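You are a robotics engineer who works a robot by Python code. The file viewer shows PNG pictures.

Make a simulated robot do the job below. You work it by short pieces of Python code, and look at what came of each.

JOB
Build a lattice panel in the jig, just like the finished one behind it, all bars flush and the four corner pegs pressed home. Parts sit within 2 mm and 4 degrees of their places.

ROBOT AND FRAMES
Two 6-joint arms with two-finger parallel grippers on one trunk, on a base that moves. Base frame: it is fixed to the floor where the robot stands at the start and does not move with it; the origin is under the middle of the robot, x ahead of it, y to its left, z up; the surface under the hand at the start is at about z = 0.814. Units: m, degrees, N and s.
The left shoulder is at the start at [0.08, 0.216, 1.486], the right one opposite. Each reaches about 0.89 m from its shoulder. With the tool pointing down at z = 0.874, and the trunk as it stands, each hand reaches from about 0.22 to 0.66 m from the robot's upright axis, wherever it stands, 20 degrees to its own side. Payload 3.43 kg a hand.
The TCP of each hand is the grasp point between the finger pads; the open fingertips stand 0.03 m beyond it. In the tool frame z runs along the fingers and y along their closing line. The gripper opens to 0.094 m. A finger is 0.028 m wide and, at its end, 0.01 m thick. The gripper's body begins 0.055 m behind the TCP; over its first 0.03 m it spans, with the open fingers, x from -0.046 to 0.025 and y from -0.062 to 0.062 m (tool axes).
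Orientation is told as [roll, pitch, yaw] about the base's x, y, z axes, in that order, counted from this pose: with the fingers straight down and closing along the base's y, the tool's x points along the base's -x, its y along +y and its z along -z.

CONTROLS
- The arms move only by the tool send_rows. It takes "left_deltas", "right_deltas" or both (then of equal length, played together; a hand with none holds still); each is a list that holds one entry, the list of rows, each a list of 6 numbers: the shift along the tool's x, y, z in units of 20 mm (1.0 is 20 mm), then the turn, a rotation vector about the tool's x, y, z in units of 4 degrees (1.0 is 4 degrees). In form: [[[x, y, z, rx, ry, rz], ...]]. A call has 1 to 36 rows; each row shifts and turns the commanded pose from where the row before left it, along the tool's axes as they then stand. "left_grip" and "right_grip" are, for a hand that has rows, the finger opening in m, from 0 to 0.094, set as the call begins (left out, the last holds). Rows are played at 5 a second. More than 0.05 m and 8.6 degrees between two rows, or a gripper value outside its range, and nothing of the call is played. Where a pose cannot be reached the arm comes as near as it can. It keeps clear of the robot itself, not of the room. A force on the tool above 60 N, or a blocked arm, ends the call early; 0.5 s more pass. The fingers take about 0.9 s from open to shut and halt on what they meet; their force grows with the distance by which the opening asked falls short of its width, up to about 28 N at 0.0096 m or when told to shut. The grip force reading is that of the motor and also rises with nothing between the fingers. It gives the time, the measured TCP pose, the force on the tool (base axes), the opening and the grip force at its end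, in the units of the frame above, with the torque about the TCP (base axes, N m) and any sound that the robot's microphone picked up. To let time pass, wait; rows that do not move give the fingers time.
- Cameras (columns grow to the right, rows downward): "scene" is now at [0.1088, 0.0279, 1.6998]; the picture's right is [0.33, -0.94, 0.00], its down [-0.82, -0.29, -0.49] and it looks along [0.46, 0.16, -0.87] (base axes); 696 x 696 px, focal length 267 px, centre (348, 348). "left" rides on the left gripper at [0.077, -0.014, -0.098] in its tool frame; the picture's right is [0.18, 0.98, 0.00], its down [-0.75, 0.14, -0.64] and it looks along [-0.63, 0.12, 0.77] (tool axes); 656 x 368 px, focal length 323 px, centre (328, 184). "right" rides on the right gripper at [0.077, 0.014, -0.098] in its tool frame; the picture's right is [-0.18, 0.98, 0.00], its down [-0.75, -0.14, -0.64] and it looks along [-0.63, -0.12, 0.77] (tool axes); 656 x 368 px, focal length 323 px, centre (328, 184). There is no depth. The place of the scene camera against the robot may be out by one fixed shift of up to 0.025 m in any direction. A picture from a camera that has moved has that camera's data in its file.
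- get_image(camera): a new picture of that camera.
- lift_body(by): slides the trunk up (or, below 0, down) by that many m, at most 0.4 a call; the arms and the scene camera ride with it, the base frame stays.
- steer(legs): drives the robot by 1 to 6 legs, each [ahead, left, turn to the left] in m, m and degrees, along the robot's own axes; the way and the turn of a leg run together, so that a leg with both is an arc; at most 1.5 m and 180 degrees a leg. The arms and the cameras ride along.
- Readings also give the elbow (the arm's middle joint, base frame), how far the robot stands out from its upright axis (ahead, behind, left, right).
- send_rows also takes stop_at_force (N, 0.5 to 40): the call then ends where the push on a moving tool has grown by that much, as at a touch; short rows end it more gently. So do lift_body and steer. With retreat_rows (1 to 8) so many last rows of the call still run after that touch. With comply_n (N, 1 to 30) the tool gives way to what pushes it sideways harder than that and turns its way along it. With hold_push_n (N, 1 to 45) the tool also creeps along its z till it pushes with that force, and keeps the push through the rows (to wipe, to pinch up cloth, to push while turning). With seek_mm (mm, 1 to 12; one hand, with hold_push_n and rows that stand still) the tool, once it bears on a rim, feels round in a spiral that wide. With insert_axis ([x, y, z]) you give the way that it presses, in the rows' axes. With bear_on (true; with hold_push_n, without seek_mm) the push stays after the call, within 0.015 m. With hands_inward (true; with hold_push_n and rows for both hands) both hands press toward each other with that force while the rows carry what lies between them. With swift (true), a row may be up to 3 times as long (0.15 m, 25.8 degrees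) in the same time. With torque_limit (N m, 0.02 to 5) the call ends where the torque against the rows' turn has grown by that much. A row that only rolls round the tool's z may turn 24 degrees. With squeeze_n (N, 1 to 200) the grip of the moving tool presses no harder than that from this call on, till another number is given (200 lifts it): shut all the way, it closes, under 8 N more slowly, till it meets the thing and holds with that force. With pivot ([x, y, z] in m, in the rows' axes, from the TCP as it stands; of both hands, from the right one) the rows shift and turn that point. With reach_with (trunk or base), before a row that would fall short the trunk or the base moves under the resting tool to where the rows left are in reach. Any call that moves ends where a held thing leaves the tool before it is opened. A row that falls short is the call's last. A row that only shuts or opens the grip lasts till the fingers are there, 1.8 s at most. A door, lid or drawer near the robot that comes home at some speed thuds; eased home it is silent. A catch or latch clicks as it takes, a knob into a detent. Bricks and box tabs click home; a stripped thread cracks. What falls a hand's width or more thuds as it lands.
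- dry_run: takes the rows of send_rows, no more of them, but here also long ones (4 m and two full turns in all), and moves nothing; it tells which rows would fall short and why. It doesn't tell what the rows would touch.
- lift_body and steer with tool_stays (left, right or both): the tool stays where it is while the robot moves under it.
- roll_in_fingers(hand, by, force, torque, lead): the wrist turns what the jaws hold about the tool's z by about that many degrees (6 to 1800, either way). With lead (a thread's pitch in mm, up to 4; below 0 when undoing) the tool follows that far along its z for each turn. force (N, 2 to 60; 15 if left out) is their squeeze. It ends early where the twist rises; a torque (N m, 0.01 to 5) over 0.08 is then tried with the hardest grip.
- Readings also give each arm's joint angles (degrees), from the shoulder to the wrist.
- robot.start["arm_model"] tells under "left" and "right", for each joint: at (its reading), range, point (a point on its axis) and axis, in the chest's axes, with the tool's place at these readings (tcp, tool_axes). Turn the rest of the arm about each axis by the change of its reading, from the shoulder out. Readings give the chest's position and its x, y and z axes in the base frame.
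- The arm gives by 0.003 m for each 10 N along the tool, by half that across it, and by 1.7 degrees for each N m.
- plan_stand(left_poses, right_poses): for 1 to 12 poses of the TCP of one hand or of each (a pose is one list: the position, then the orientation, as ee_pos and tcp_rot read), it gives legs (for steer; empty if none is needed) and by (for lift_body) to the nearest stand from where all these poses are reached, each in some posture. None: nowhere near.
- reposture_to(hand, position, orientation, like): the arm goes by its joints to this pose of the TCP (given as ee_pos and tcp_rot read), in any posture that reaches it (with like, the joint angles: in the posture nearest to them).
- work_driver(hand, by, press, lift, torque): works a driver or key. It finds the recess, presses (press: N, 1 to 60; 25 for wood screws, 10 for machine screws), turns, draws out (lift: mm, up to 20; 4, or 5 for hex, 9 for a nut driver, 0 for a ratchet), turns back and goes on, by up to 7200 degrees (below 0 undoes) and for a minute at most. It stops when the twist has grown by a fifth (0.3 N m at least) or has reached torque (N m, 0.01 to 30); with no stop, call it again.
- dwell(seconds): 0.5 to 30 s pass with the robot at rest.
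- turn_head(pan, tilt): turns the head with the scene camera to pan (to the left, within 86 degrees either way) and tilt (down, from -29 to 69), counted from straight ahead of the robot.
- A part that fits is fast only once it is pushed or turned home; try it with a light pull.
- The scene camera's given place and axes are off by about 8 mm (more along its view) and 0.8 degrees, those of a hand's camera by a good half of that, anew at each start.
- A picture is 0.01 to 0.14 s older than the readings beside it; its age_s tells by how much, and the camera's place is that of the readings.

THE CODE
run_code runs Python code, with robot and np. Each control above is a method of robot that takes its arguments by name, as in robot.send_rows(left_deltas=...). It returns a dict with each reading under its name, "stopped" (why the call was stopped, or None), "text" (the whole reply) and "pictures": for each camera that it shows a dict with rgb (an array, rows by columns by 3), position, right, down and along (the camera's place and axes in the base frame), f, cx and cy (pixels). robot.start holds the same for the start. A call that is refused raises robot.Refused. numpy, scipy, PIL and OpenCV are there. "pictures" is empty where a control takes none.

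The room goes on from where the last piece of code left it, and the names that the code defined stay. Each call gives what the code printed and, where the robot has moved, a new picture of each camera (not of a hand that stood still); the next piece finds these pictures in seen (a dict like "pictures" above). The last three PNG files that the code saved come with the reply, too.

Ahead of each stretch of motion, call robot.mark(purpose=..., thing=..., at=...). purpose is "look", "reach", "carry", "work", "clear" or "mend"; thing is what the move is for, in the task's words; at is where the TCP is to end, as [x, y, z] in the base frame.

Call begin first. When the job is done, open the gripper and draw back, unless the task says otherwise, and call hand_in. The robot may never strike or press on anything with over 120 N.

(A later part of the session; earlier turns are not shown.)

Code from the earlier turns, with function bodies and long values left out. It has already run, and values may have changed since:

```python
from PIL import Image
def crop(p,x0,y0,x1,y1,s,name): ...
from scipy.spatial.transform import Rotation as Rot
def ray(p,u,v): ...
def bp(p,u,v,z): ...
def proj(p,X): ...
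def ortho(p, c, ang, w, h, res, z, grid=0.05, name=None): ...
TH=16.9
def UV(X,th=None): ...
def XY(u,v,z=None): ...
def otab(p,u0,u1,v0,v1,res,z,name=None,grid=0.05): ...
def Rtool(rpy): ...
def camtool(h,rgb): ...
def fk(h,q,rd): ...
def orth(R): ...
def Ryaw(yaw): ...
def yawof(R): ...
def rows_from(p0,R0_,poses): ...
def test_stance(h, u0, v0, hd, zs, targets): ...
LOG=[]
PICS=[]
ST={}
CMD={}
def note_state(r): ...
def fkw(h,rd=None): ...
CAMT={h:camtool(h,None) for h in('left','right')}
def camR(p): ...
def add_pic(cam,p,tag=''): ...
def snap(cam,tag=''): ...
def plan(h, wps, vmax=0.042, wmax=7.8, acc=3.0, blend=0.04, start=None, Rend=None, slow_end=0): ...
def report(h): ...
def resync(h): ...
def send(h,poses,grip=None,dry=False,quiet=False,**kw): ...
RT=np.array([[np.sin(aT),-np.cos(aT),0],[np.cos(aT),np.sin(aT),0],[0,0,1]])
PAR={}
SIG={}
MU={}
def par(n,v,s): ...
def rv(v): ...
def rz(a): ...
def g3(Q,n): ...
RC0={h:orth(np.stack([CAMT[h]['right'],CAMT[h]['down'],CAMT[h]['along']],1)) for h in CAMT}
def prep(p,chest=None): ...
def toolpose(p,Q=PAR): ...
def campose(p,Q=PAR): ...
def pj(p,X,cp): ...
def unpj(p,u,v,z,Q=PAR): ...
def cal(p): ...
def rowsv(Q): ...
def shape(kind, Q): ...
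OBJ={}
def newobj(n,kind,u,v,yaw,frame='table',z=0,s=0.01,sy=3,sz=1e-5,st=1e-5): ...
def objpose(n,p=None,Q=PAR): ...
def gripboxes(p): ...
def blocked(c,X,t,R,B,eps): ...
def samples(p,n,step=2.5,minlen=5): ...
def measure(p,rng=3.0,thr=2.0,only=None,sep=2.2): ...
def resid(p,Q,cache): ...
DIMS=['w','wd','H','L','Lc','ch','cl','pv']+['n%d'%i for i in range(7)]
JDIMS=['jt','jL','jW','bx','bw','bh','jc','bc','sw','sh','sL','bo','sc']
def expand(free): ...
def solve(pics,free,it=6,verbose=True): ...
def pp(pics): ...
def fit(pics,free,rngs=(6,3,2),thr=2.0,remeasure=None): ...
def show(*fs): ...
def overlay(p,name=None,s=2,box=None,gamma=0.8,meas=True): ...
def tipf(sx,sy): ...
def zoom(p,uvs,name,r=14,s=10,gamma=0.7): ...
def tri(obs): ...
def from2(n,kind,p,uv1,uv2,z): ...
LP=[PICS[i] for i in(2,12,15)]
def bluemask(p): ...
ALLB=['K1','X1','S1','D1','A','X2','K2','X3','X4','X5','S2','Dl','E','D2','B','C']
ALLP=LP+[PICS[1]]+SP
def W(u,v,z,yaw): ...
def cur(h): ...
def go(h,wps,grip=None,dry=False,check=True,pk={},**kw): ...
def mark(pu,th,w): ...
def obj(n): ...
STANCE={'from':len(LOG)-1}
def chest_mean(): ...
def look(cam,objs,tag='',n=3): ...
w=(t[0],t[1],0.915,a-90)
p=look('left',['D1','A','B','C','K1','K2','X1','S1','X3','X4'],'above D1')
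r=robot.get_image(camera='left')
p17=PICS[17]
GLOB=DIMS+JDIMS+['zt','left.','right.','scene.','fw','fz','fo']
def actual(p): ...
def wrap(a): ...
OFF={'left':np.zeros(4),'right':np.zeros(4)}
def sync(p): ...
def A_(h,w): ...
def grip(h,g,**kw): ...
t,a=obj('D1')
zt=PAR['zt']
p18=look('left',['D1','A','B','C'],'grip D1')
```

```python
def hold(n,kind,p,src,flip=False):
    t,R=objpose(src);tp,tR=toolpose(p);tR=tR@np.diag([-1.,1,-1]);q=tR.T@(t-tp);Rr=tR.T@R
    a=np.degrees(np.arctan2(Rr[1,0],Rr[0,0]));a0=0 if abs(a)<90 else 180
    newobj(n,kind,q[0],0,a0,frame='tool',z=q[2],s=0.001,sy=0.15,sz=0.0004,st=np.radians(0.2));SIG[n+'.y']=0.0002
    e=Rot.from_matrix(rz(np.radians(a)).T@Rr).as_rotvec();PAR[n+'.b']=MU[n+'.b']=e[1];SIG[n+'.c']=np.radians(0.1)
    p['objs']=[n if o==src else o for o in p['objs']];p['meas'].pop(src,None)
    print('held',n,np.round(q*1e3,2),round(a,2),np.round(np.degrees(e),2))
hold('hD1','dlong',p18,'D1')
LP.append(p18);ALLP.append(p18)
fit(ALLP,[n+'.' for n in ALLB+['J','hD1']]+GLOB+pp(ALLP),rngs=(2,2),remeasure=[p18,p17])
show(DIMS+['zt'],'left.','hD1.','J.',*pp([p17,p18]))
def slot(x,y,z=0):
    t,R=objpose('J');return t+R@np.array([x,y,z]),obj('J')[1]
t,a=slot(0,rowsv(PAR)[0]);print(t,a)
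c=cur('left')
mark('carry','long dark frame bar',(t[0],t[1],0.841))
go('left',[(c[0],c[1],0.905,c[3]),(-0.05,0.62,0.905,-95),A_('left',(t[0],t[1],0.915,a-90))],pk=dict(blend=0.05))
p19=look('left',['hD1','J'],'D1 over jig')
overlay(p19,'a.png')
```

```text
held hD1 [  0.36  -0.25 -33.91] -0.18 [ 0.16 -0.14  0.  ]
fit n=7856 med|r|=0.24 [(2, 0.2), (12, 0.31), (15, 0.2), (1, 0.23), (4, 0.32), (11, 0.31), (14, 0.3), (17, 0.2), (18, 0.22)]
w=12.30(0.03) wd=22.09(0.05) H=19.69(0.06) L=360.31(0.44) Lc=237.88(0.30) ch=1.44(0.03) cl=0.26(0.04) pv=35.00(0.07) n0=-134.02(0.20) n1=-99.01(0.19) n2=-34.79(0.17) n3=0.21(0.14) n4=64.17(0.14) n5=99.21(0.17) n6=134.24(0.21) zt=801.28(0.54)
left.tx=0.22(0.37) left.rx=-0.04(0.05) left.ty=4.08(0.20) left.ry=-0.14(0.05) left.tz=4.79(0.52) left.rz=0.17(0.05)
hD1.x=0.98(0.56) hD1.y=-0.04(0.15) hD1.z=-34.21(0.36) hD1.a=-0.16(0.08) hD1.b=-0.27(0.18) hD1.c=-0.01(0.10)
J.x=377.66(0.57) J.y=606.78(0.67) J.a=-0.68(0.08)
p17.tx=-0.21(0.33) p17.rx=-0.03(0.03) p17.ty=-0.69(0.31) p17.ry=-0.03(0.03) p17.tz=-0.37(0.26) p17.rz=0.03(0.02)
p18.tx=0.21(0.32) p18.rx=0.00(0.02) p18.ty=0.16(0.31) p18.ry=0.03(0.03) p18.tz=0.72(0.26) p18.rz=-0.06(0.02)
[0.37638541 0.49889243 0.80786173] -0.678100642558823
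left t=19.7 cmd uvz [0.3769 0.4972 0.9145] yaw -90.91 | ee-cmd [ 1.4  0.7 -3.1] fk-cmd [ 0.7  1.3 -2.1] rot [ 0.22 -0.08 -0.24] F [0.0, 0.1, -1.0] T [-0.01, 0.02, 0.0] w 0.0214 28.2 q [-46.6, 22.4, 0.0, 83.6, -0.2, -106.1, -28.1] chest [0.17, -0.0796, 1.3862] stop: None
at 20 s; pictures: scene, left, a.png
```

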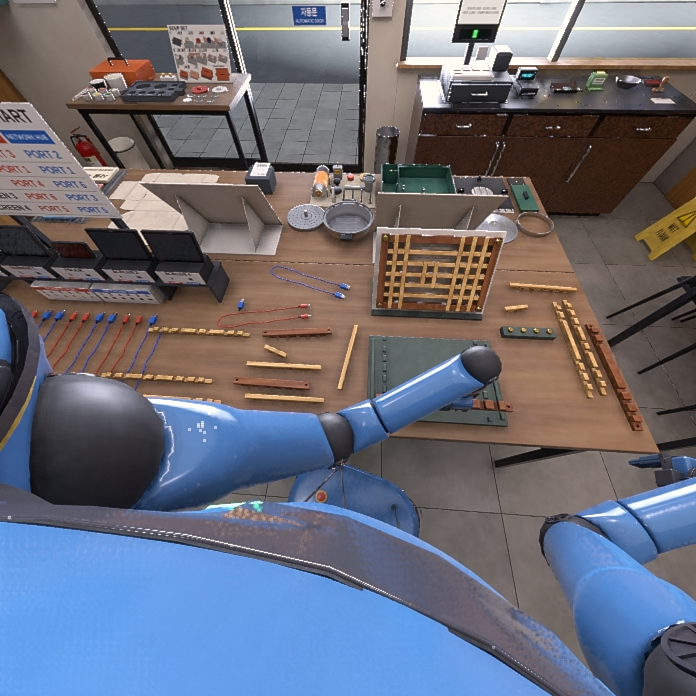

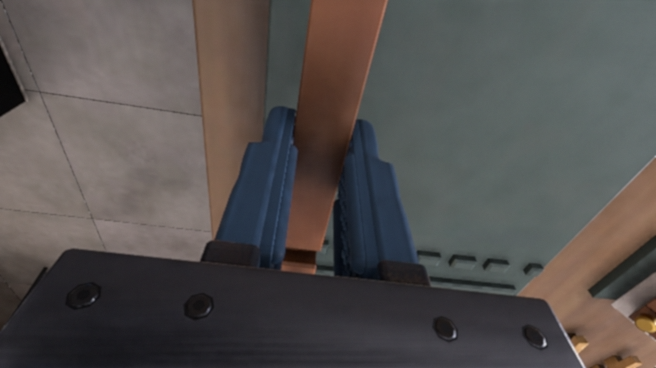

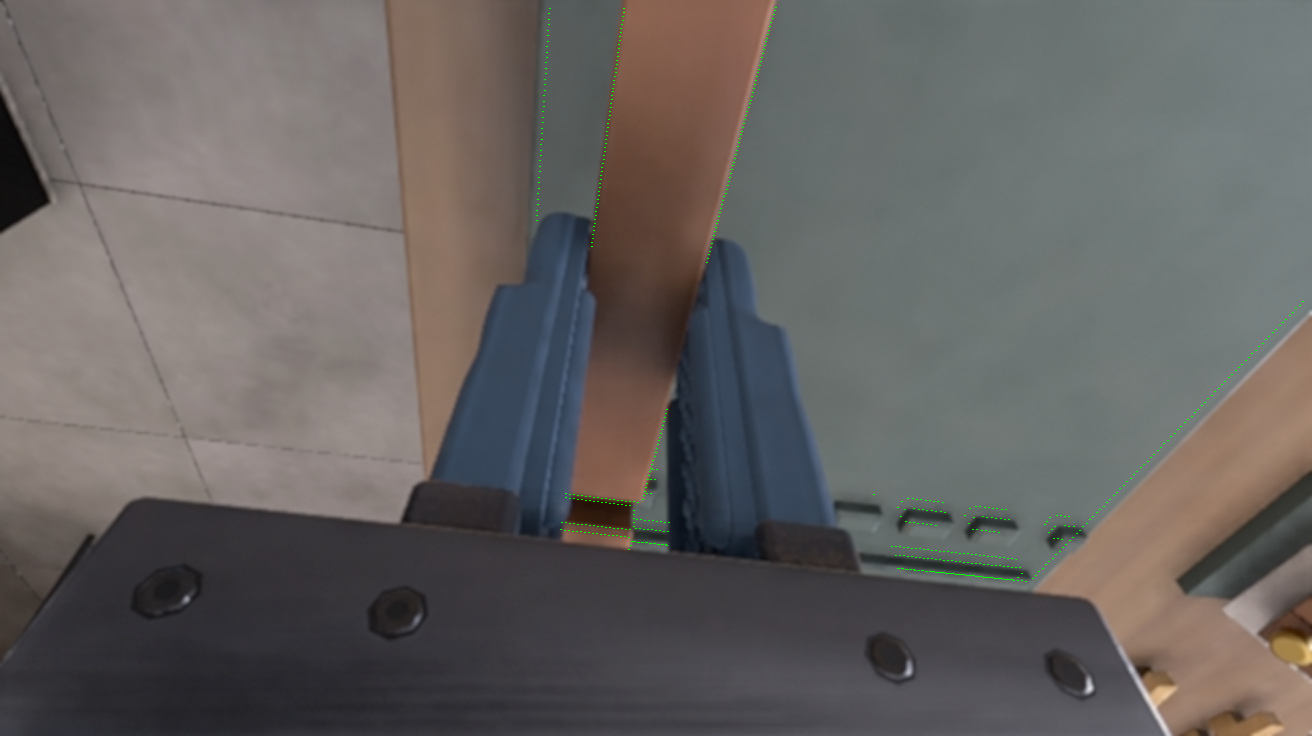

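```python
def posinfo(p):
    c=p['cam'];Rt=camR(p)@RC0[c].T;cm=p['cmd'][c][0]
    print(p['id'],'cam-cmd',np.round((p['position']-Rt@CAMT[c]['position']-cm)*1e3,1),'ee-cmd',np.round((p['st'][c+'_ee_pos']-cm)*1e3,1),'fk-cmd',np.round((fkw(c,p['st'])[0]-cm)*1e3,1),'rot',np.round(np.degrees(Rot.from_matrix(Rt@p['cmd'][c][1].T).as_rotvec()),2),p['age_s'])
for p in(p17,p18,p19): posinfo(p)
r=robot.get_image(camera='left');print(r['taken'],r['pictures']['left']['position'],p19['position'],seen['left']['position'])
r=robot.dry_run(left_deltas=[[[0,0,0,0,0,0]]]);print(r.keys())
print(np.abs(seen['left']['rgb'].astype(float)-p19['rgb']).mean())
for a in 'xyz': SIG['p19.t'+a]=0.003
fit([p19],pp([p19]),rngs=(7,4,2));show(*pp([p19]))
overlay(p19,'a.png',s=4,box=(230,130,656,330))
```

```text
17 cam-cmd [ 0.8 -0.1  0.2] ee-cmd [2.  0.6 0.9] fk-cmd [1.1 0.7 0.9] rot [ 0.12 -0.07  0.05] 0.045
18 cam-cmd [ 0.5  1.1 -0. ] ee-cmd [ 0.6  0.3 -1.2] fk-cmd [0.2 1.7 1.3] rot [0.08 0.1  0.28] 0.051
19 cam-cmd [-0.6  0.3 -3.1] ee-cmd [ 1.4  0.7 -3.1] fk-cmd [ 0.7  1.3 -2.1] rot [ 0.16 -0.1  -0.26] 0.047
 [ 0.5502 -0.1457  1.0096] [ 0.5502 -0.1457  1.0096] [ 0.5502 -0.1457  1.0096]
dict_keys(['stopped', 'text', 'every row is in reach', 'pictures'])
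1.4794331588016967
fit n=410 med|r|=0.28 [(19, 0.28)]
p19.tx=6.05(0.29) p19.rx=0.00(0.03) p19.ty=0.71(0.14) p19.ry=-0.02(0.03) p19.tz=-5.41(0.21) p19.rz=-0.02(0.03)
at 20 s; pictures: scene, a.png
```

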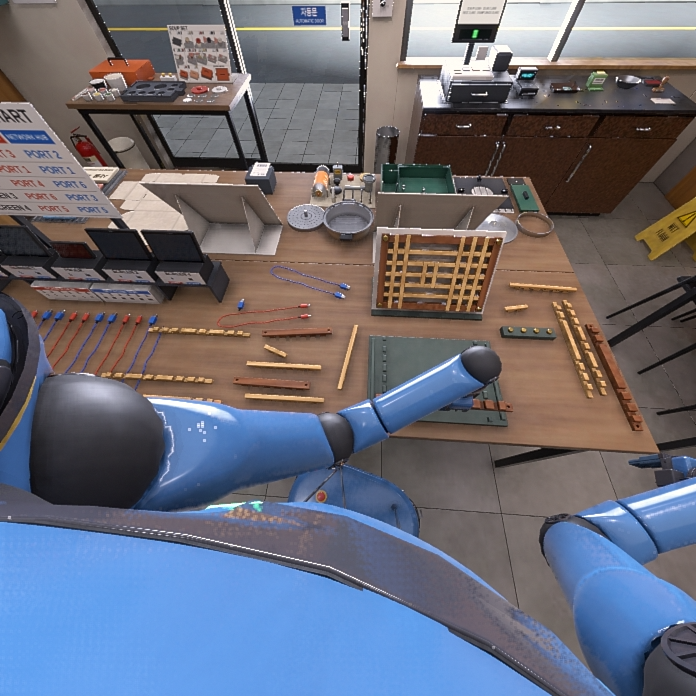

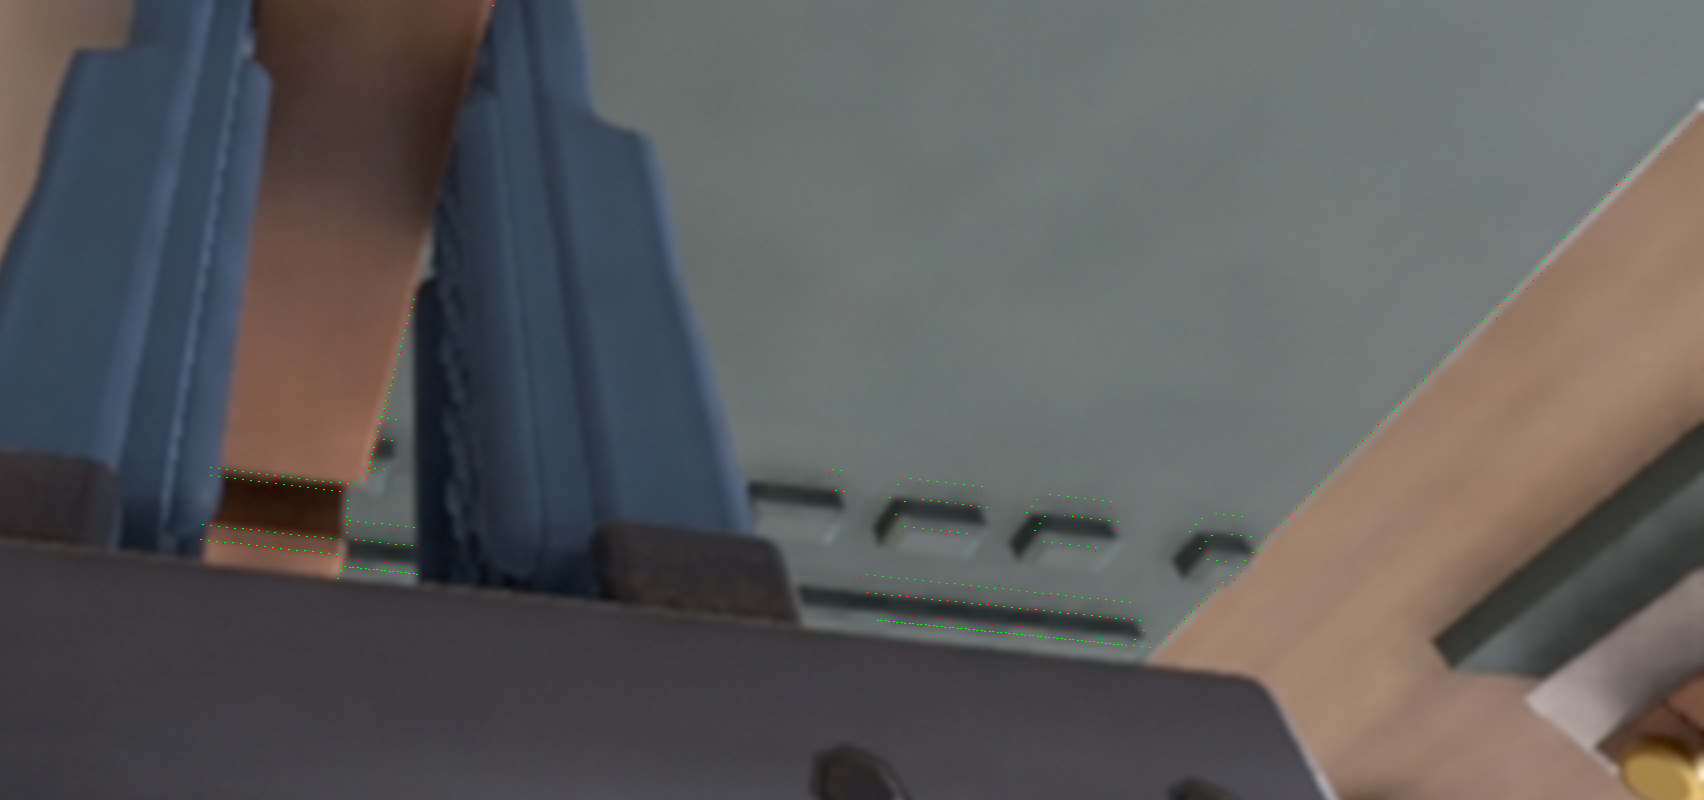

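```python
for a in 'xyz': SIG['p19.t'+a]=0.0005;PAR['p19.t'+a]=0;PAR['p19.r'+a]=0
a=overlay(PICS[12],s=8,box=(0,0,90,80),gamma=0.6);b=overlay(PICS[2],s=8,box=(0,115,90,195),gamma=0.6)
Image.fromarray(np.hstack([a,b])).save('a.png')
a=overlay(PICS[1],s=7,box=(30,50,190,190),gamma=0.6);b=overlay(PICS[1],s=7,box=(385,0,510,150),gamma=0.6)
Image.fromarray(a).save('b.png');Image.fromarray(b).save('c.png')
```

```text
at 20 s; pictures: a.png, b.png, c.png
```

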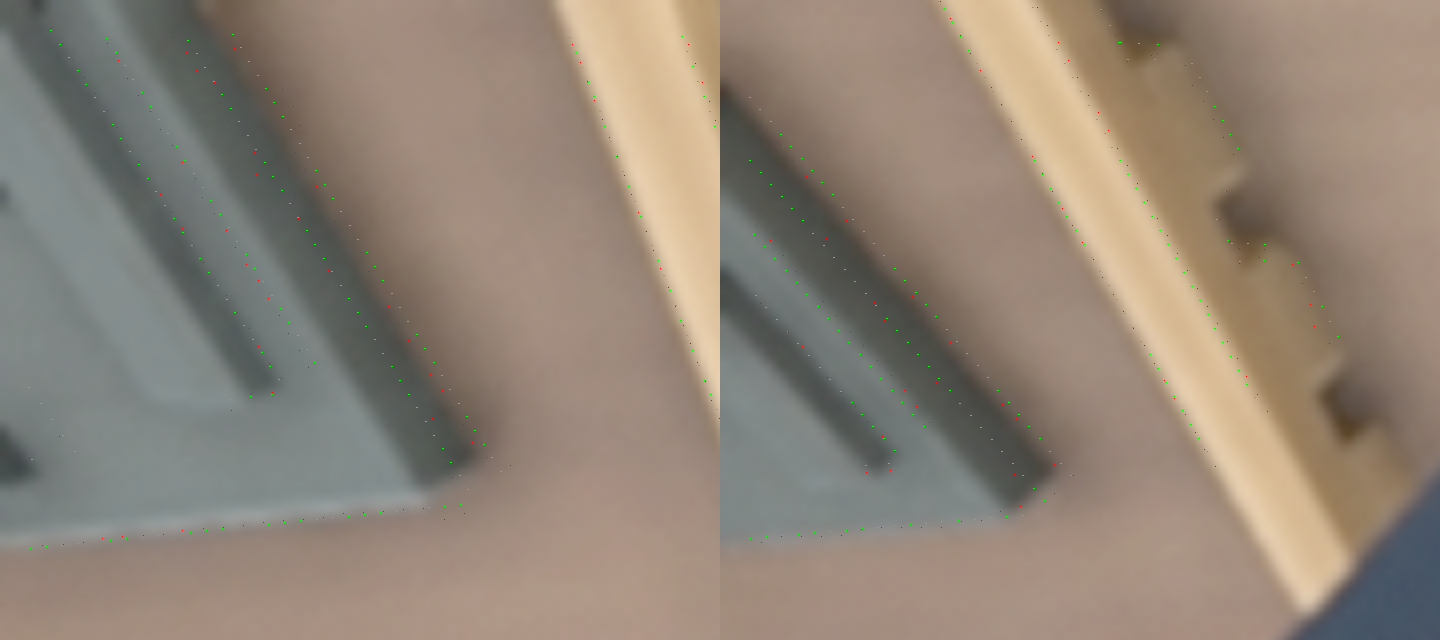

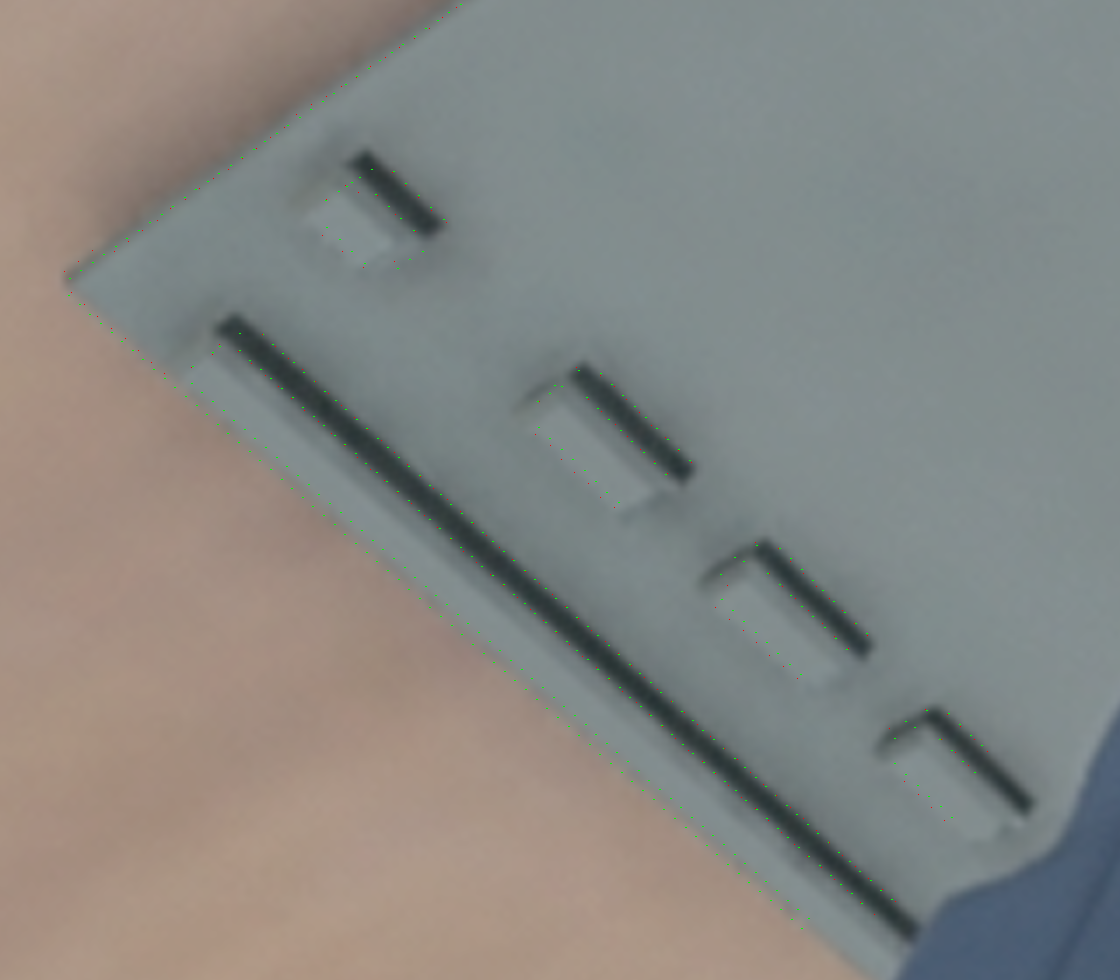

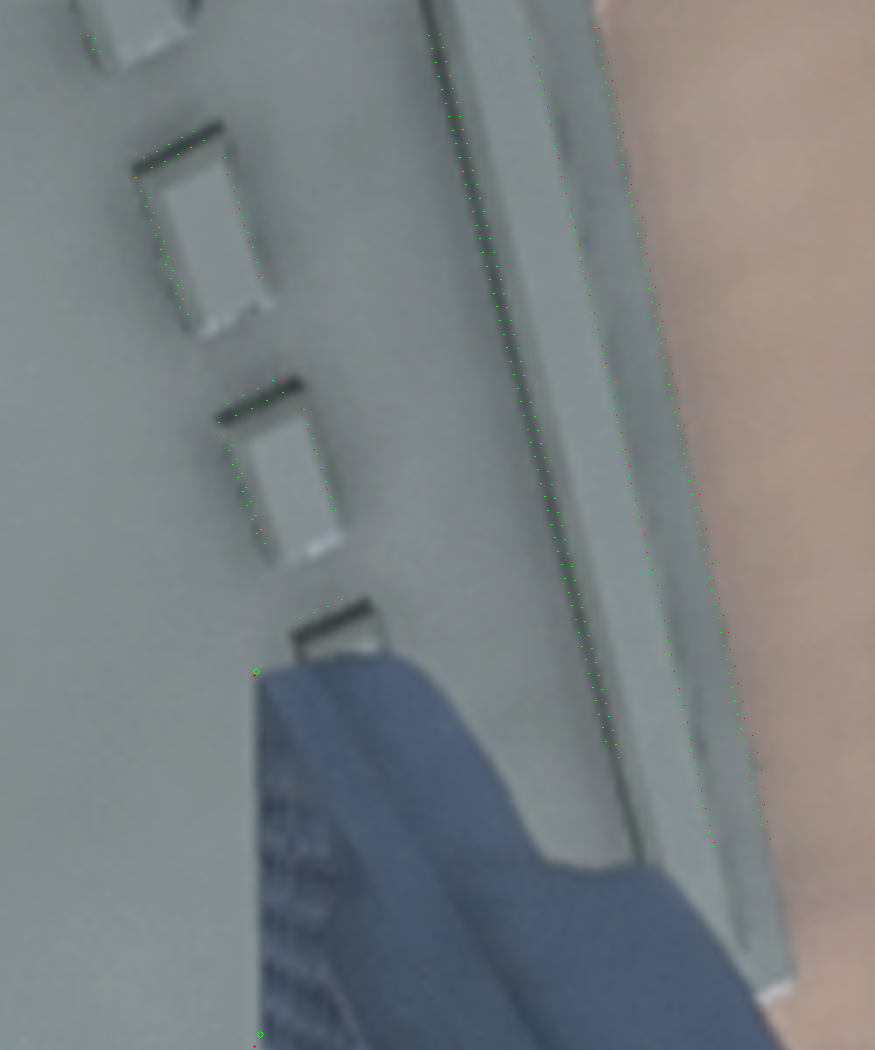

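```python
_shape0=shape
def shape(kind,Q):
    if kind!='jig': return _shape0(kind,Q)
    E=[];B=[];a,b,t=Q['jL']/2,Q['jW']/2,Q['jt']
    def rect(x0,x1,y0,y1,z,sides=(0,1,2,3)):
        e=[[[x0,y0,z],[x1,y0,z]],[[x0,y1,z],[x1,y1,z]],[[x0,y0,z],[x0,y1,z]],[[x1,y0,z],[x1,y1,z]]];E.extend(e[i] for i in sides)
    rect(-a,a,-b,b,0);rect(-a,a,-b,b,-t);B.append([[-a,-b,-t],[a,b,0]])
    r=rowsv(Q);ws=[Q['wd']]+[Q['w']]*5+[Q['wd']];c=Q['bc'];h=Q['bh']
    lo=[r[0]-ws[0]/2-Q['jc']-Q['bo']]+[r[i]+ws[i]/2+Q['jc'] for i in range(7)]
    hi=[r[i]-ws[i]/2-Q['jc'] for i in range(7)]+[r[6]+ws[6]/2+Q['jc']+Q['bo']]
    for s in(-1,1):
        x0,x1=s*Q['bx']-Q['bw']/2,s*Q['bx']+Q['bw']/2
        for y0,y1 in zip(lo,hi):
            rect(x0,x1,y0,y1,0);rect(x0,x1,y0,y1,h-c);rect(x0+c,x1-c,y0+c,y1-c,h)
            B.append([[x0,y0,0],[x1,y1,h-c]]);B.append([[x0+c/2,y0+c/2,0],[x1-c/2,y1-c/2,h-c/2]]);B.append([[x0+c,y0+c,0],[x1-c,y1-c,h]])
        xi=s*(Q['L']/2+Q['sc']);xo=xi+s*Q['sw'];y=Q['sL']/2;sh=Q['sh']
        rect(xi,xo,-y,y,0);rect(xi,xo,-y,y,sh-c,(2,));rect(xi+s*c,xo,-y,y,sh)
        for x,z in((xi,sh-c),(xi+s*c,sh)): B.append([[min(x,xo),-y,0],[max(x,xo),y,z]])
    return np.array(E),np.array(B)
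par('jt',0.012,0.003);par('bc',0.0025,0.001);par('bh',0.008,0.002);par('sh',0.008,0.002);par('bx',0.148,0.005);par('sc',0.0007,0.001);par('bo',0.012,0.003)
def jp(fn):
    def f(p,Q):
        t,R=objpose('J',p,Q);return t+R@np.array(fn(Q))
    return f
tips12=PICS[12]['pts'][:4];tips1=PICS[1]['pts'][:4]
PICS[12]['pts']=tips12+[(jp(lambda Q:(-Q['jL']/2,Q['jW']/2,0)),np.array([53.5,62.3]),0.7),(jp(lambda Q:(-Q['jL']/2,Q['jW']/2,-Q['jt'])),np.array([60,57.]),0.7)]
PICS[2]['pts']=[(jp(lambda Q:(-Q['jL']/2,Q['jW']/2,0)),np.array([36,179]),0.7),(jp(lambda Q:(-Q['jL']/2,Q['jW']/2,-Q['jt'])),np.array([42,173.7]),0.7)]
blk=lambda s,i,side:(lambda Q:(s*(Q['bx']-Q['bw']/2),rowsv(Q)[i]+side*((Q['wd'] if i in(0,6) else Q['w'])/2+Q['jc']),0))
PICS[1]['pts']=tips1+[(jp(lambda Q:(Q['jL']/2,-Q['jW']/2,0)),np.array([38.5,89.8]),0.7),(jp(lambda Q:(-Q['jL']/2,Q['jW']/2,0)),np.array([498.3,140]),0.7),
  (jp(blk(1,0,-1)),np.array([93,81.3]),0.7),(jp(blk(1,0,1)),np.array([113,101.3]),0.7),(jp(blk(1,1,-1)),np.array([129,116.3]),0.7),(jp(blk(1,1,1)),np.array([139,126.5]),0.7),(jp(blk(1,2,-1)),np.array([154.3,142]),0.7),(jp(blk(1,2,1)),np.array([163.3,150.3]),0.7)]
p19['pts']=[(jp(blk(1,4,1)),np.array([230+891/4-.5,130+498/4-.5]),0.7),(jp(blk(1,5,-1)),np.array([230+982/4-.5,130+506/4-.5]),0.7),(jp(blk(1,5,1)),np.array([230+1032/4-.5,130+512/4-.5]),0.7),(jp(blk(1,6,-1)),np.array([230+1111/4-.5,130+519/4-.5]),0.7),(jp(blk(1,6,1)),np.array([230+1198/4-.5,130+531/4-.5]),0.7)]
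LP.append(p19);ALLP.append(p19)
for q in ALLP: q['meas'].pop('J',None)
FREE=lambda:[n+'.' for n in OBJ]+GLOB+pp(ALLP)
solve(ALLP,FREE());show(JDIMS+['zt'],'J.','right.')
for i in(1,2,12,19): print(i,np.round(resid(PICS[i],PAR,{})[-2*len(PICS[i]['pts']):],1))
fit(ALLP,FREE(),rngs=(2.5,2,2))
show(DIMS+['zt'],JDIMS,'left.','right.','scene.','hD1.','J.',*pp([p17,p18,p19,PICS[1]]))
overlay(p19,'a.png',s=4,box=(230,130,656,330));overlay(PICS[1],'b.png',s=3,box=(20,0,520,260))
```

```text
fit n=6838 med|r|=0.23 [(2, 0.18), (12, 0.3), (15, 0.2), (1, 0.14), (4, 0.28), (11, 0.3), (14, 0.28), (17, 0.2), (18, 0.22), (19, 0.32)]
jt=12.85(0.62) jL=397.31(1.43) jW=278.19(1.62) bx=150.18(1.15) bw=11.83(1.96) bh=8.00(2.00) jc=0.45(0.19) bc=2.50(1.00) sw=8.00(3.00) sh=8.00(2.00) sL=240.00(20.00) bo=12.00(3.00) sc=0.70(1.00) zt=800.79(0.52)
J.x=377.26(0.89) J.y=605.68(0.68) J.a=-0.54(0.18)
right.tx=5.28(0.50) right.rx=-0.18(0.15) right.ty=3.55(0.35) right.ry=0.33(0.09) right.tz=-4.57(0.65) right.rz=1.03(0.07)
1 [-0.2 -0.2  0.4  0.5 -0.  -0.2  0.5 -1.5  0.   0.1  0.1 -0.2  0.1  0.9
 -0.2 -0.1 -0.2  0.6 -0.2 -0.1  0.2 -0.7  0.1 -0.2]
2 [-0.4  1.1  0.5 -0. ]
12 [ 0.7 -0.6  0.5  0.4  0.1  0.1 -0.5 -0.  -1.6 -0.7  0.7  0.7]
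19 [ 1.  -0.7 -0.6 -0.1  0.1 -0.2 -0.5  0.4 -0.2 -0.4]
fit n=8270 med|r|=0.23 [(2, 0.19), (12, 0.31), (15, 0.2), (1, 0.16), (4, 0.28), (11, 0.29), (14, 0.3), (17, 0.19), (18, 0.23), (19, 0.3)]
w=12.29(0.03) wd=22.08(0.05) H=19.74(0.06) L=359.88(0.39) Lc=238.24(0.25) ch=1.45(0.03) cl=0.25(0.04) pv=35.09(0.06) n0=-133.83(0.19) n1=-98.85(0.18) n2=-34.69(0.16) n3=0.27(0.14) n4=64.17(0.14) n5=99.19(0.16) n6=134.18(0.19) zt=801.00(0.50)
jt=12.20(0.15) jL=399.92(0.49) jW=277.83(0.35) bx=149.17(0.20) bw=11.25(0.17) bh=7.85(0.11) jc=0.59(0.10) bc=1.91(0.06) sw=9.35(0.16) sh=7.65(0.14) sL=234.62(1.35) bo=12.08(0.31) sc=1.10(0.29)
left.tx=0.10(0.30) left.rx=-0.02(0.04) left.ty=4.38(0.15) left.ry=-0.18(0.04) left.tz=4.99(0.46) left.rz=0.16(0.04)
right.tx=5.07(0.39) right.rx=-0.03(0.08) right.ty=3.58(0.26) right.ry=0.31(0.06) right.tz=-5.00(0.58) right.rz=1.02(0.05)
scene.tx=12.27(1.55) scene.rx=0.49(0.14) scene.ty=5.18(2.12) scene.ry=-0.63(0.08) scene.tz=-17.89(1.68) scene.rz=0.23(0.04)
hD1.x=0.67(0.53) hD1.y=0.06(0.12) hD1.z=-34.25(0.35) hD1.a=-0.24(0.07) hD1.b=-0.31(0.18) hD1.c=-0.02(0.10)
J.x=378.01(0.43) J.y=605.38(0.41) J.a=-0.62(0.05)
p17.tx=-0.16(0.32) p17.rx=-0.03(0.03) p17.ty=-0.71(0.31) p17.ry=-0.02(0.03) p17.tz=-0.47(0.25) p17.rz=0.04(0.02)
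p18.tx=0.21(0.32) p18.rx=0.01(0.02) p18.ty=0.10(0.30) p18.ry=0.03(0.03) p18.tz=0.66(0.24) p18.rz=-0.04(0.02)
p19.tx=-0.18(0.40) p19.rx=-0.00(0.03) p19.ty=-0.02(0.40) p19.ry=0.01(0.03) p19.tz=-0.90(0.32) p19.rz=-0.01(0.03)
p1.tx=0.44(0.39) p1.rx=0.00(0.03) p1.ty=0.34(0.37) p1.ry=0.00(0.03) p1.tz=0.41(0.40) p1.rz=-0.01(0.03)
at 20 s; pictures: a.png, b.png
```

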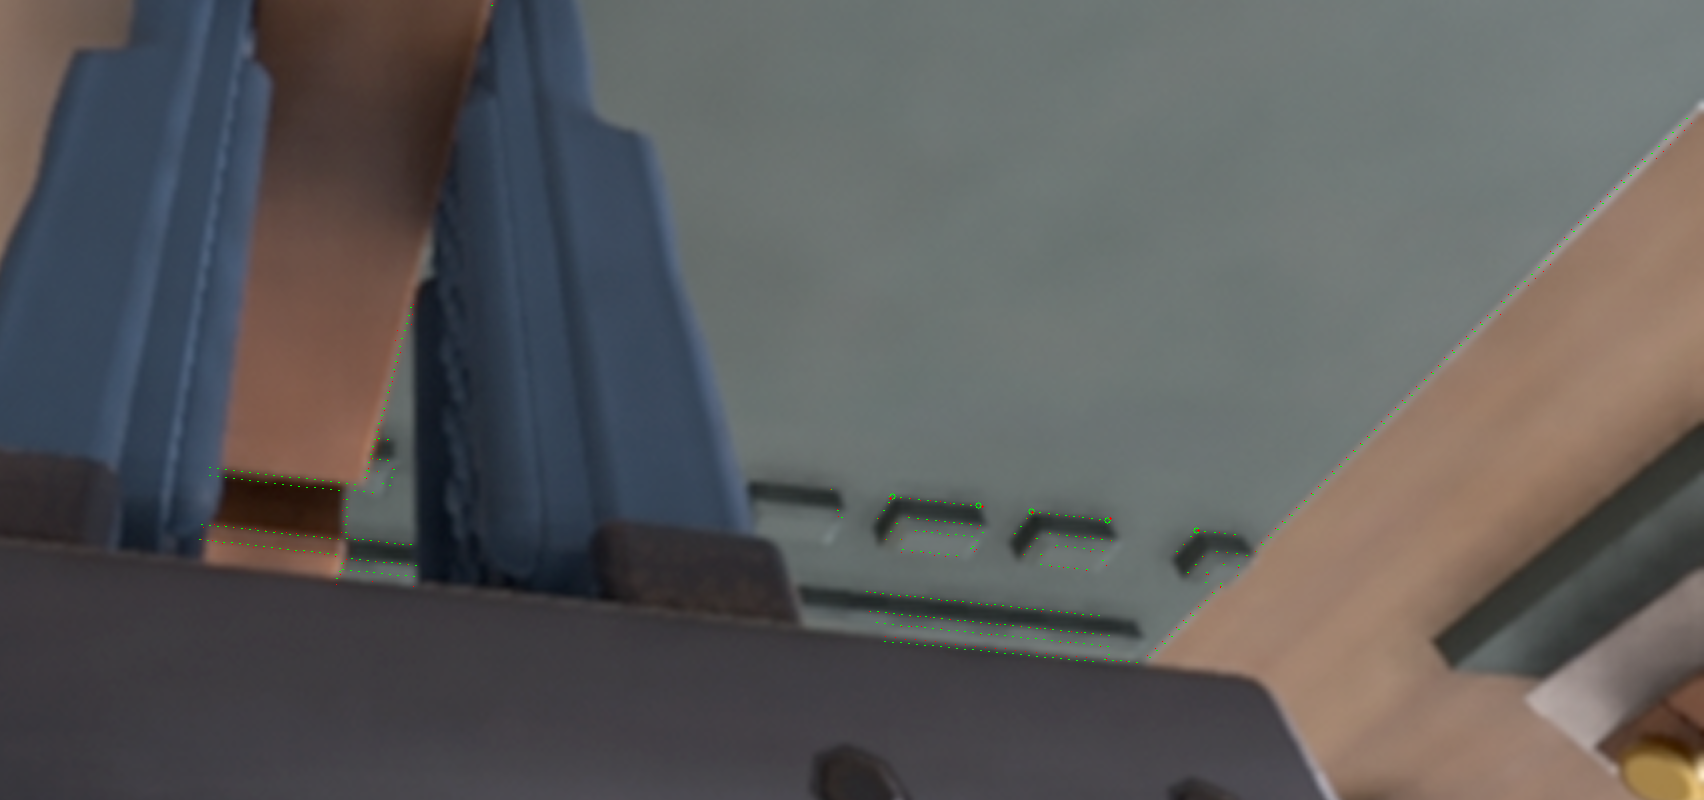

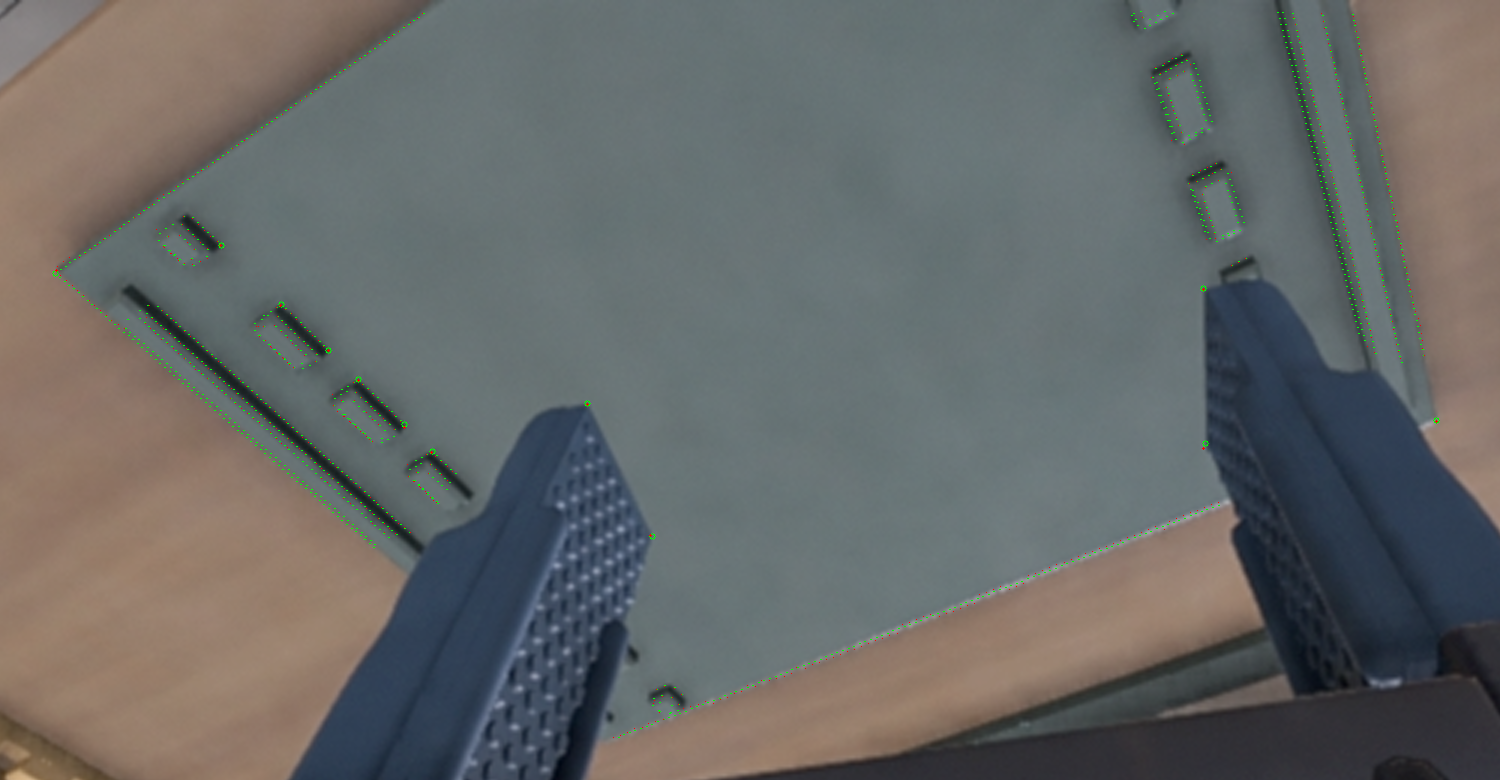

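```python
for n,v in dict(L=.36,Lc=.238,pv=.035,n0=-.134,n1=-.099,n2=-.035,n3=0,n4=.064,n5=.099,n6=.134,jL=.4,jW=.278,jt=.012,bx=.149,H=.02).items(): par(n,v,0.0001)
par('sL',0.246,0.002)
fit(ALLP,FREE(),rngs=(2,))
show(DIMS+['zt'],JDIMS,'left.','right.','hD1.','J.',*pp([p19]))
ROWS=[-0.108,-0.07,-0.035,0,0.035,0.07,0.108]
FL=np.diag([-1.,1,-1])
def tool_for(n,x,y,z,a):
    # tool pose (table frame) that puts held part n at (x,y,z,a) of the jig frame
    t,R=objpose('J');T=t+R@np.array([x,y,z]);Ro=R@rz(np.radians(a))
    th=g3(PAR,n+'.');Rh=rz(PAR[n+'.a'])@rv([0,PAR[n+'.b'],0])
    Rt=Ro@Rh.T;return T-Rt@th,Rt@FL
def injig(n,p):
    t,R=objpose('J');to,Ro=objpose(n,p);q=R.T@(to-t);Rr=R.T@Ro;a=np.arctan2(Rr[1,0],Rr[0,0]);e=Rot.from_matrix(rz(a).T@Rr).as_rotvec()
    print(n,'in jig: x,y,z mm',np.round(q*1e3,2),'yaw %.2f roll %.2f pitch %.2f'%(np.degrees(a),*np.degrees(e[:2])));return q,np.degrees(a)
def cmd_for(h,p,tp,tR,gain=1.0):
    # command (base frame) that moves the tool from its pose in picture p to (tp,tR)
    ap,aR=toolpose(p);c,cR=p['cmd'][h]
    return c+RT.T@(tp-ap), orth(RT.T@tR@aR.T@RT@cR)
def line(h,p1,R1,vmax=0.025,acc=3.0,n=None,start=None):
    p0,R0_=start or CMD[h];w=Rot.from_matrix(R1@R0_.T).as_rotvec()
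    L=max(np.linalg.norm(p1-p0)/vmax,np.degrees(np.linalg.norm(w))/7);n=n or max(2,int(np.ceil(1.5*L+1)))
    return [(p0+(p1-p0)*s,rv(w*s)@R0_) for t in np.linspace(0,1,n+1)[1:] for s in [t*t*(3-2*t)]]
injig('hD1',p19)
tp,tR=tool_for('hD1',0,ROWS[0],0.011,0)
c,R=cmd_for('left',p19,tp,tR);c[2]-=0.002
send('left',line('left',c,R))
p20=look('left',['hD1','J'],'D1 low');posinfo(p20)
injig('hD1',p20)
fit([p20],pp([p20]),rngs=(3,2));show(*pp([p20]));injig('hD1',p20)
overlay(p20,'a.png')
```

```text
fit n=8323 med|r|=0.24 [(2, 0.19), (12, 0.33), (15, 0.21), (1, 0.2), (4, 0.27), (11, 0.29), (14, 0.3), (17, 0.19), (18, 0.22), (19, 0.31)]
w=12.27(0.03) wd=22.06(0.05) H=19.82(0.05) L=360.02(0.09) Lc=238.04(0.09) ch=1.45(0.03) cl=0.28(0.04) pv=35.03(0.05) n0=-133.97(0.07) n1=-99.00(0.08) n2=-34.94(0.07) n3=0.04(0.06) n4=63.98(0.05) n5=99.01(0.06) n6=134.02(0.08) zt=800.94(0.48)
jt=12.01(0.08) jL=399.98(0.10) jW=277.96(0.09) bx=149.10(0.08) bw=11.18(0.16) bh=7.80(0.10) jc=0.73(0.10) bc=1.88(0.06) sw=9.43(0.15) sh=6.94(0.12) sL=247.01(0.77) bo=12.02(0.30) sc=1.39(0.14)
left.tx=0.09(0.29) left.rx=-0.01(0.04) left.ty=4.36(0.15) left.ry=-0.17(0.04) left.tz=4.99(0.44) left.rz=0.17(0.03)
right.tx=5.01(0.38) right.rx=-0.00(0.07) right.ty=3.39(0.25) right.ry=0.36(0.06) right.tz=-4.98(0.57) right.rz=1.03(0.05)
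hD1.x=0.71(0.51) hD1.y=0.04(0.12) hD1.z=-34.24(0.35) hD1.a=-0.24(0.06) hD1.b=-0.30(0.17) hD1.c=-0.02(0.10)
J.x=378.00(0.31) J.y=605.41(0.40) J.a=-0.61(0.05)
p19.tx=-0.35(0.33) p19.rx=-0.01(0.03) p19.ty=-0.03(0.39) p19.ry=0.02(0.03) p19.tz=-1.05(0.29) p19.rz=-0.01(0.03)
hD1 in jig: x,y,z mm [  -0.38 -107.18   63.7 ] yaw -0.81 roll 0.11 pitch -0.16
left t=20.9 cmd uvz [0.3773 0.4965 0.8598] yaw -90.09 | ee-cmd [ 0.6  0.4 -0.1] fk-cmd [0.3 0.5 0.2] rot [ 0.26 -0.11 -0.09] F [0.6, -0.2, -0.5] T [-0.01, 0.01, 0.0] w 0.0214 28.6 q [-46.8, 21.8, 0.0, 75.1, -0.2, -97.2, -26.9] chest [0.1701, -0.0798, 1.3862] stop: None
20 cam-cmd [ 0.7  1.2 -1. ] ee-cmd [ 0.6  0.4 -0.1] fk-cmd [0.3 0.5 0.2] rot [ 0.17 -0.22 -0.1 ] 0.026
hD1 in jig: x,y,z mm [   0.6  -108.25   12.53] yaw 0.17 roll 0.11 pitch -0.05
fit n=202 med|r|=0.21 [(20, 0.21)]
p20.tx=0.00(0.40) p20.rx=-0.02(0.03) p20.ty=0.05(0.15) p20.ry=0.01(0.03) p20.tz=-0.85(0.17) p20.rz=-0.00(0.03)
hD1 in jig: x,y,z mm [   0.6  -108.21   11.68] yaw 0.17 roll 0.09 pitch -0.04
at 21 s; pictures: scene, left, a.png
```

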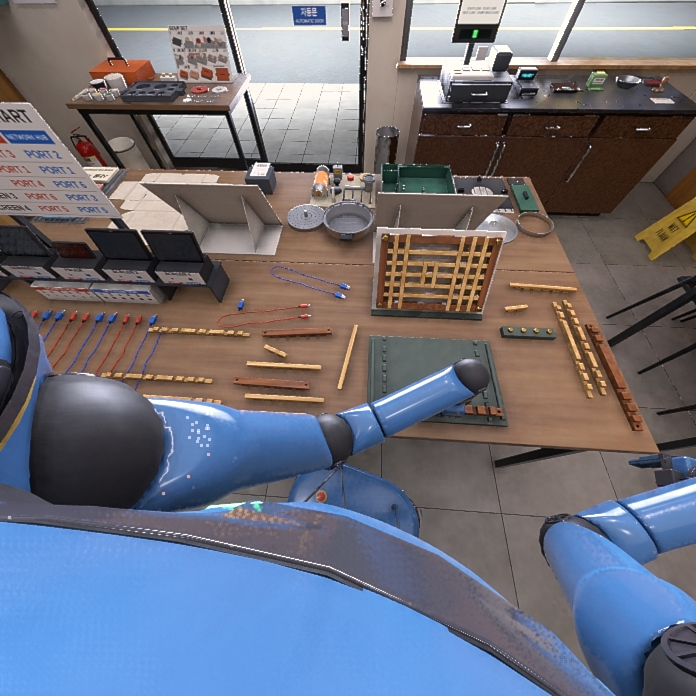

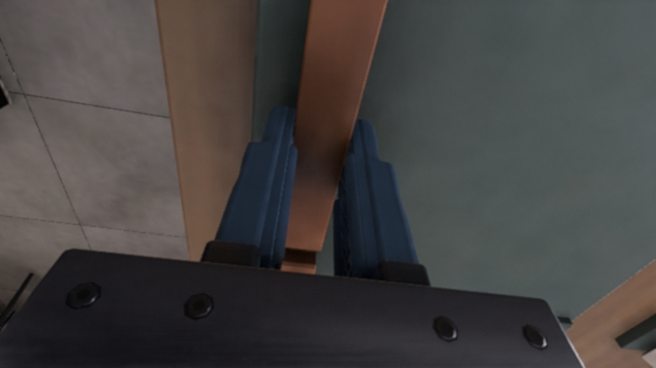

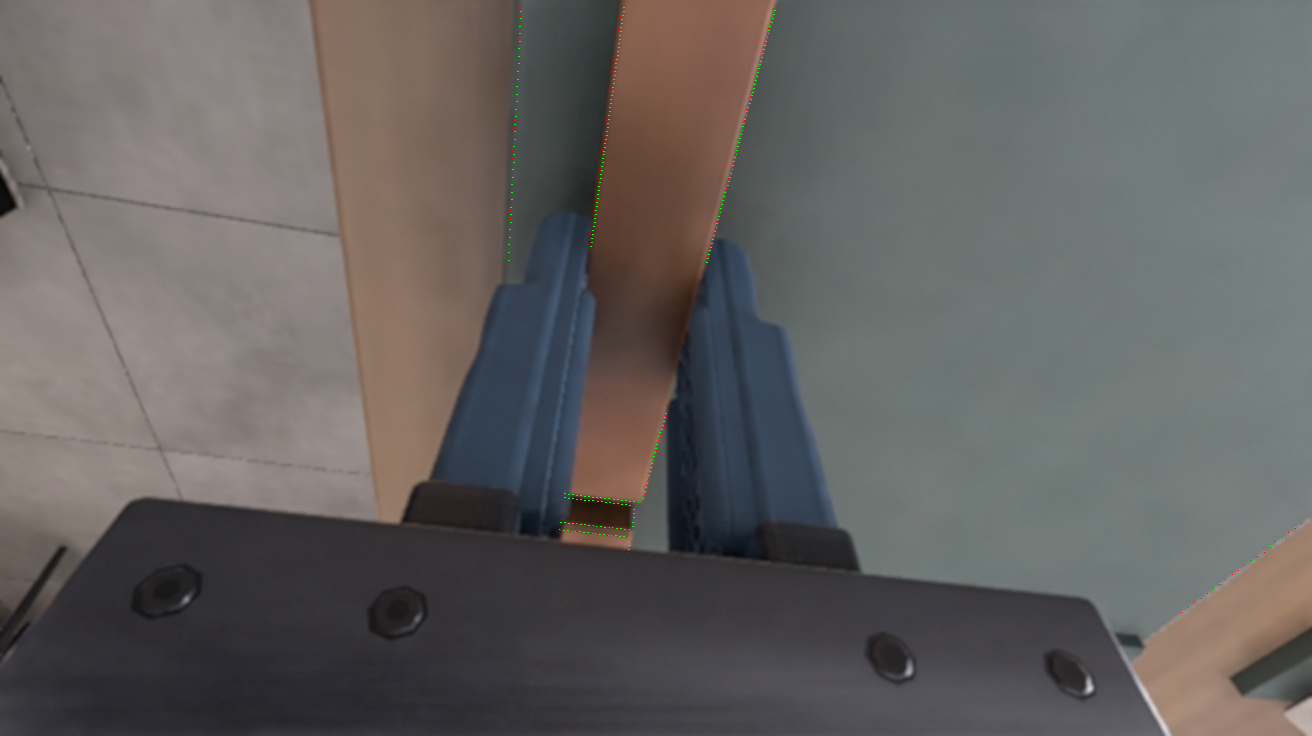

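```python
def lower(h,p,n,x,y,z,a,force=6,step=0.003,g=0.7):
    tp,tR=tool_for(n,x,y,z,a);c,R=cmd_for(h,p,tp,tR);c0,R0_=CMD[h]
    c[:2]=c0[:2]+g*(c[:2]-c0[:2]);w=g*Rot.from_matrix(R@R0_.T).as_rotvec()
    k=max(2,int(np.ceil(abs(c[2]-c0[2])/step)));ps=[]
    for i in range(1,k+1):
        s=min(1,i/1.5);q=c0+(c-c0)*s;q[2]=c0[2]+(c[2]-c0[2])*i/k;ps.append((q,rv(w*s)@R0_))
    r=send(h,ps,stop_at_force=force);return r
r=lower('left',p20,'hD1',0,ROWS[0],-0.0015,0)
p21=look('left',['hD1','J'],'D1 down');posinfo(p21)
injig('hD1',p21)
fit([p21],pp([p21]),rngs=(3,2));show(*pp([p21]));injig('hD1',p21)
```

```text
left t=22.4 cmd uvz [0.3769 0.4967 0.8466] yaw -90.21 | ee-cmd [0.6 1.8 3.5] fk-cmd [ 0.2 -0.3  5.8] rot [-0.1  -0.24 -0.2 ] F [0.3, 0.5, -1.1] T [0.08, 0.05, -0.02] w 0.0214 28.2 q [-46.6, 21.5, 0.0, 74.1, 0.0, -95.6, -27.3] chest [0.17, -0.0813, 1.3869] stop: stopped in row 5 (left hand): the force on the tool changed by as much as was asked; the commanded pose now lies on the row's line, as far along as the tool got

21 cam-cmd [-0.5  1.8  4.9] ee-cmd [0.6 1.8 3.5] fk-cmd [ 0.2 -0.3  5.8] rot [-0.15 -0.12 -0.23] 0.02
hD1 in jig: x,y,z mm [  -0.36 -108.02    4.44] yaw -0.08 roll -0.15 pitch -0.30
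fit n=208 med|r|=0.35 [(21, 0.35)]
p21.tx=0.01(0.40) p21.rx=-0.02(0.03) p21.ty=0.90(0.12) p21.ry=0.01(0.03) p21.tz=-1.30(0.16) p21.rz=-0.00(0.03)
hD1 in jig: x,y,z mm [  -0.36 -107.13    3.14] yaw -0.08 roll -0.17 pitch -0.29
at 22 s; pictures: scene, left
```

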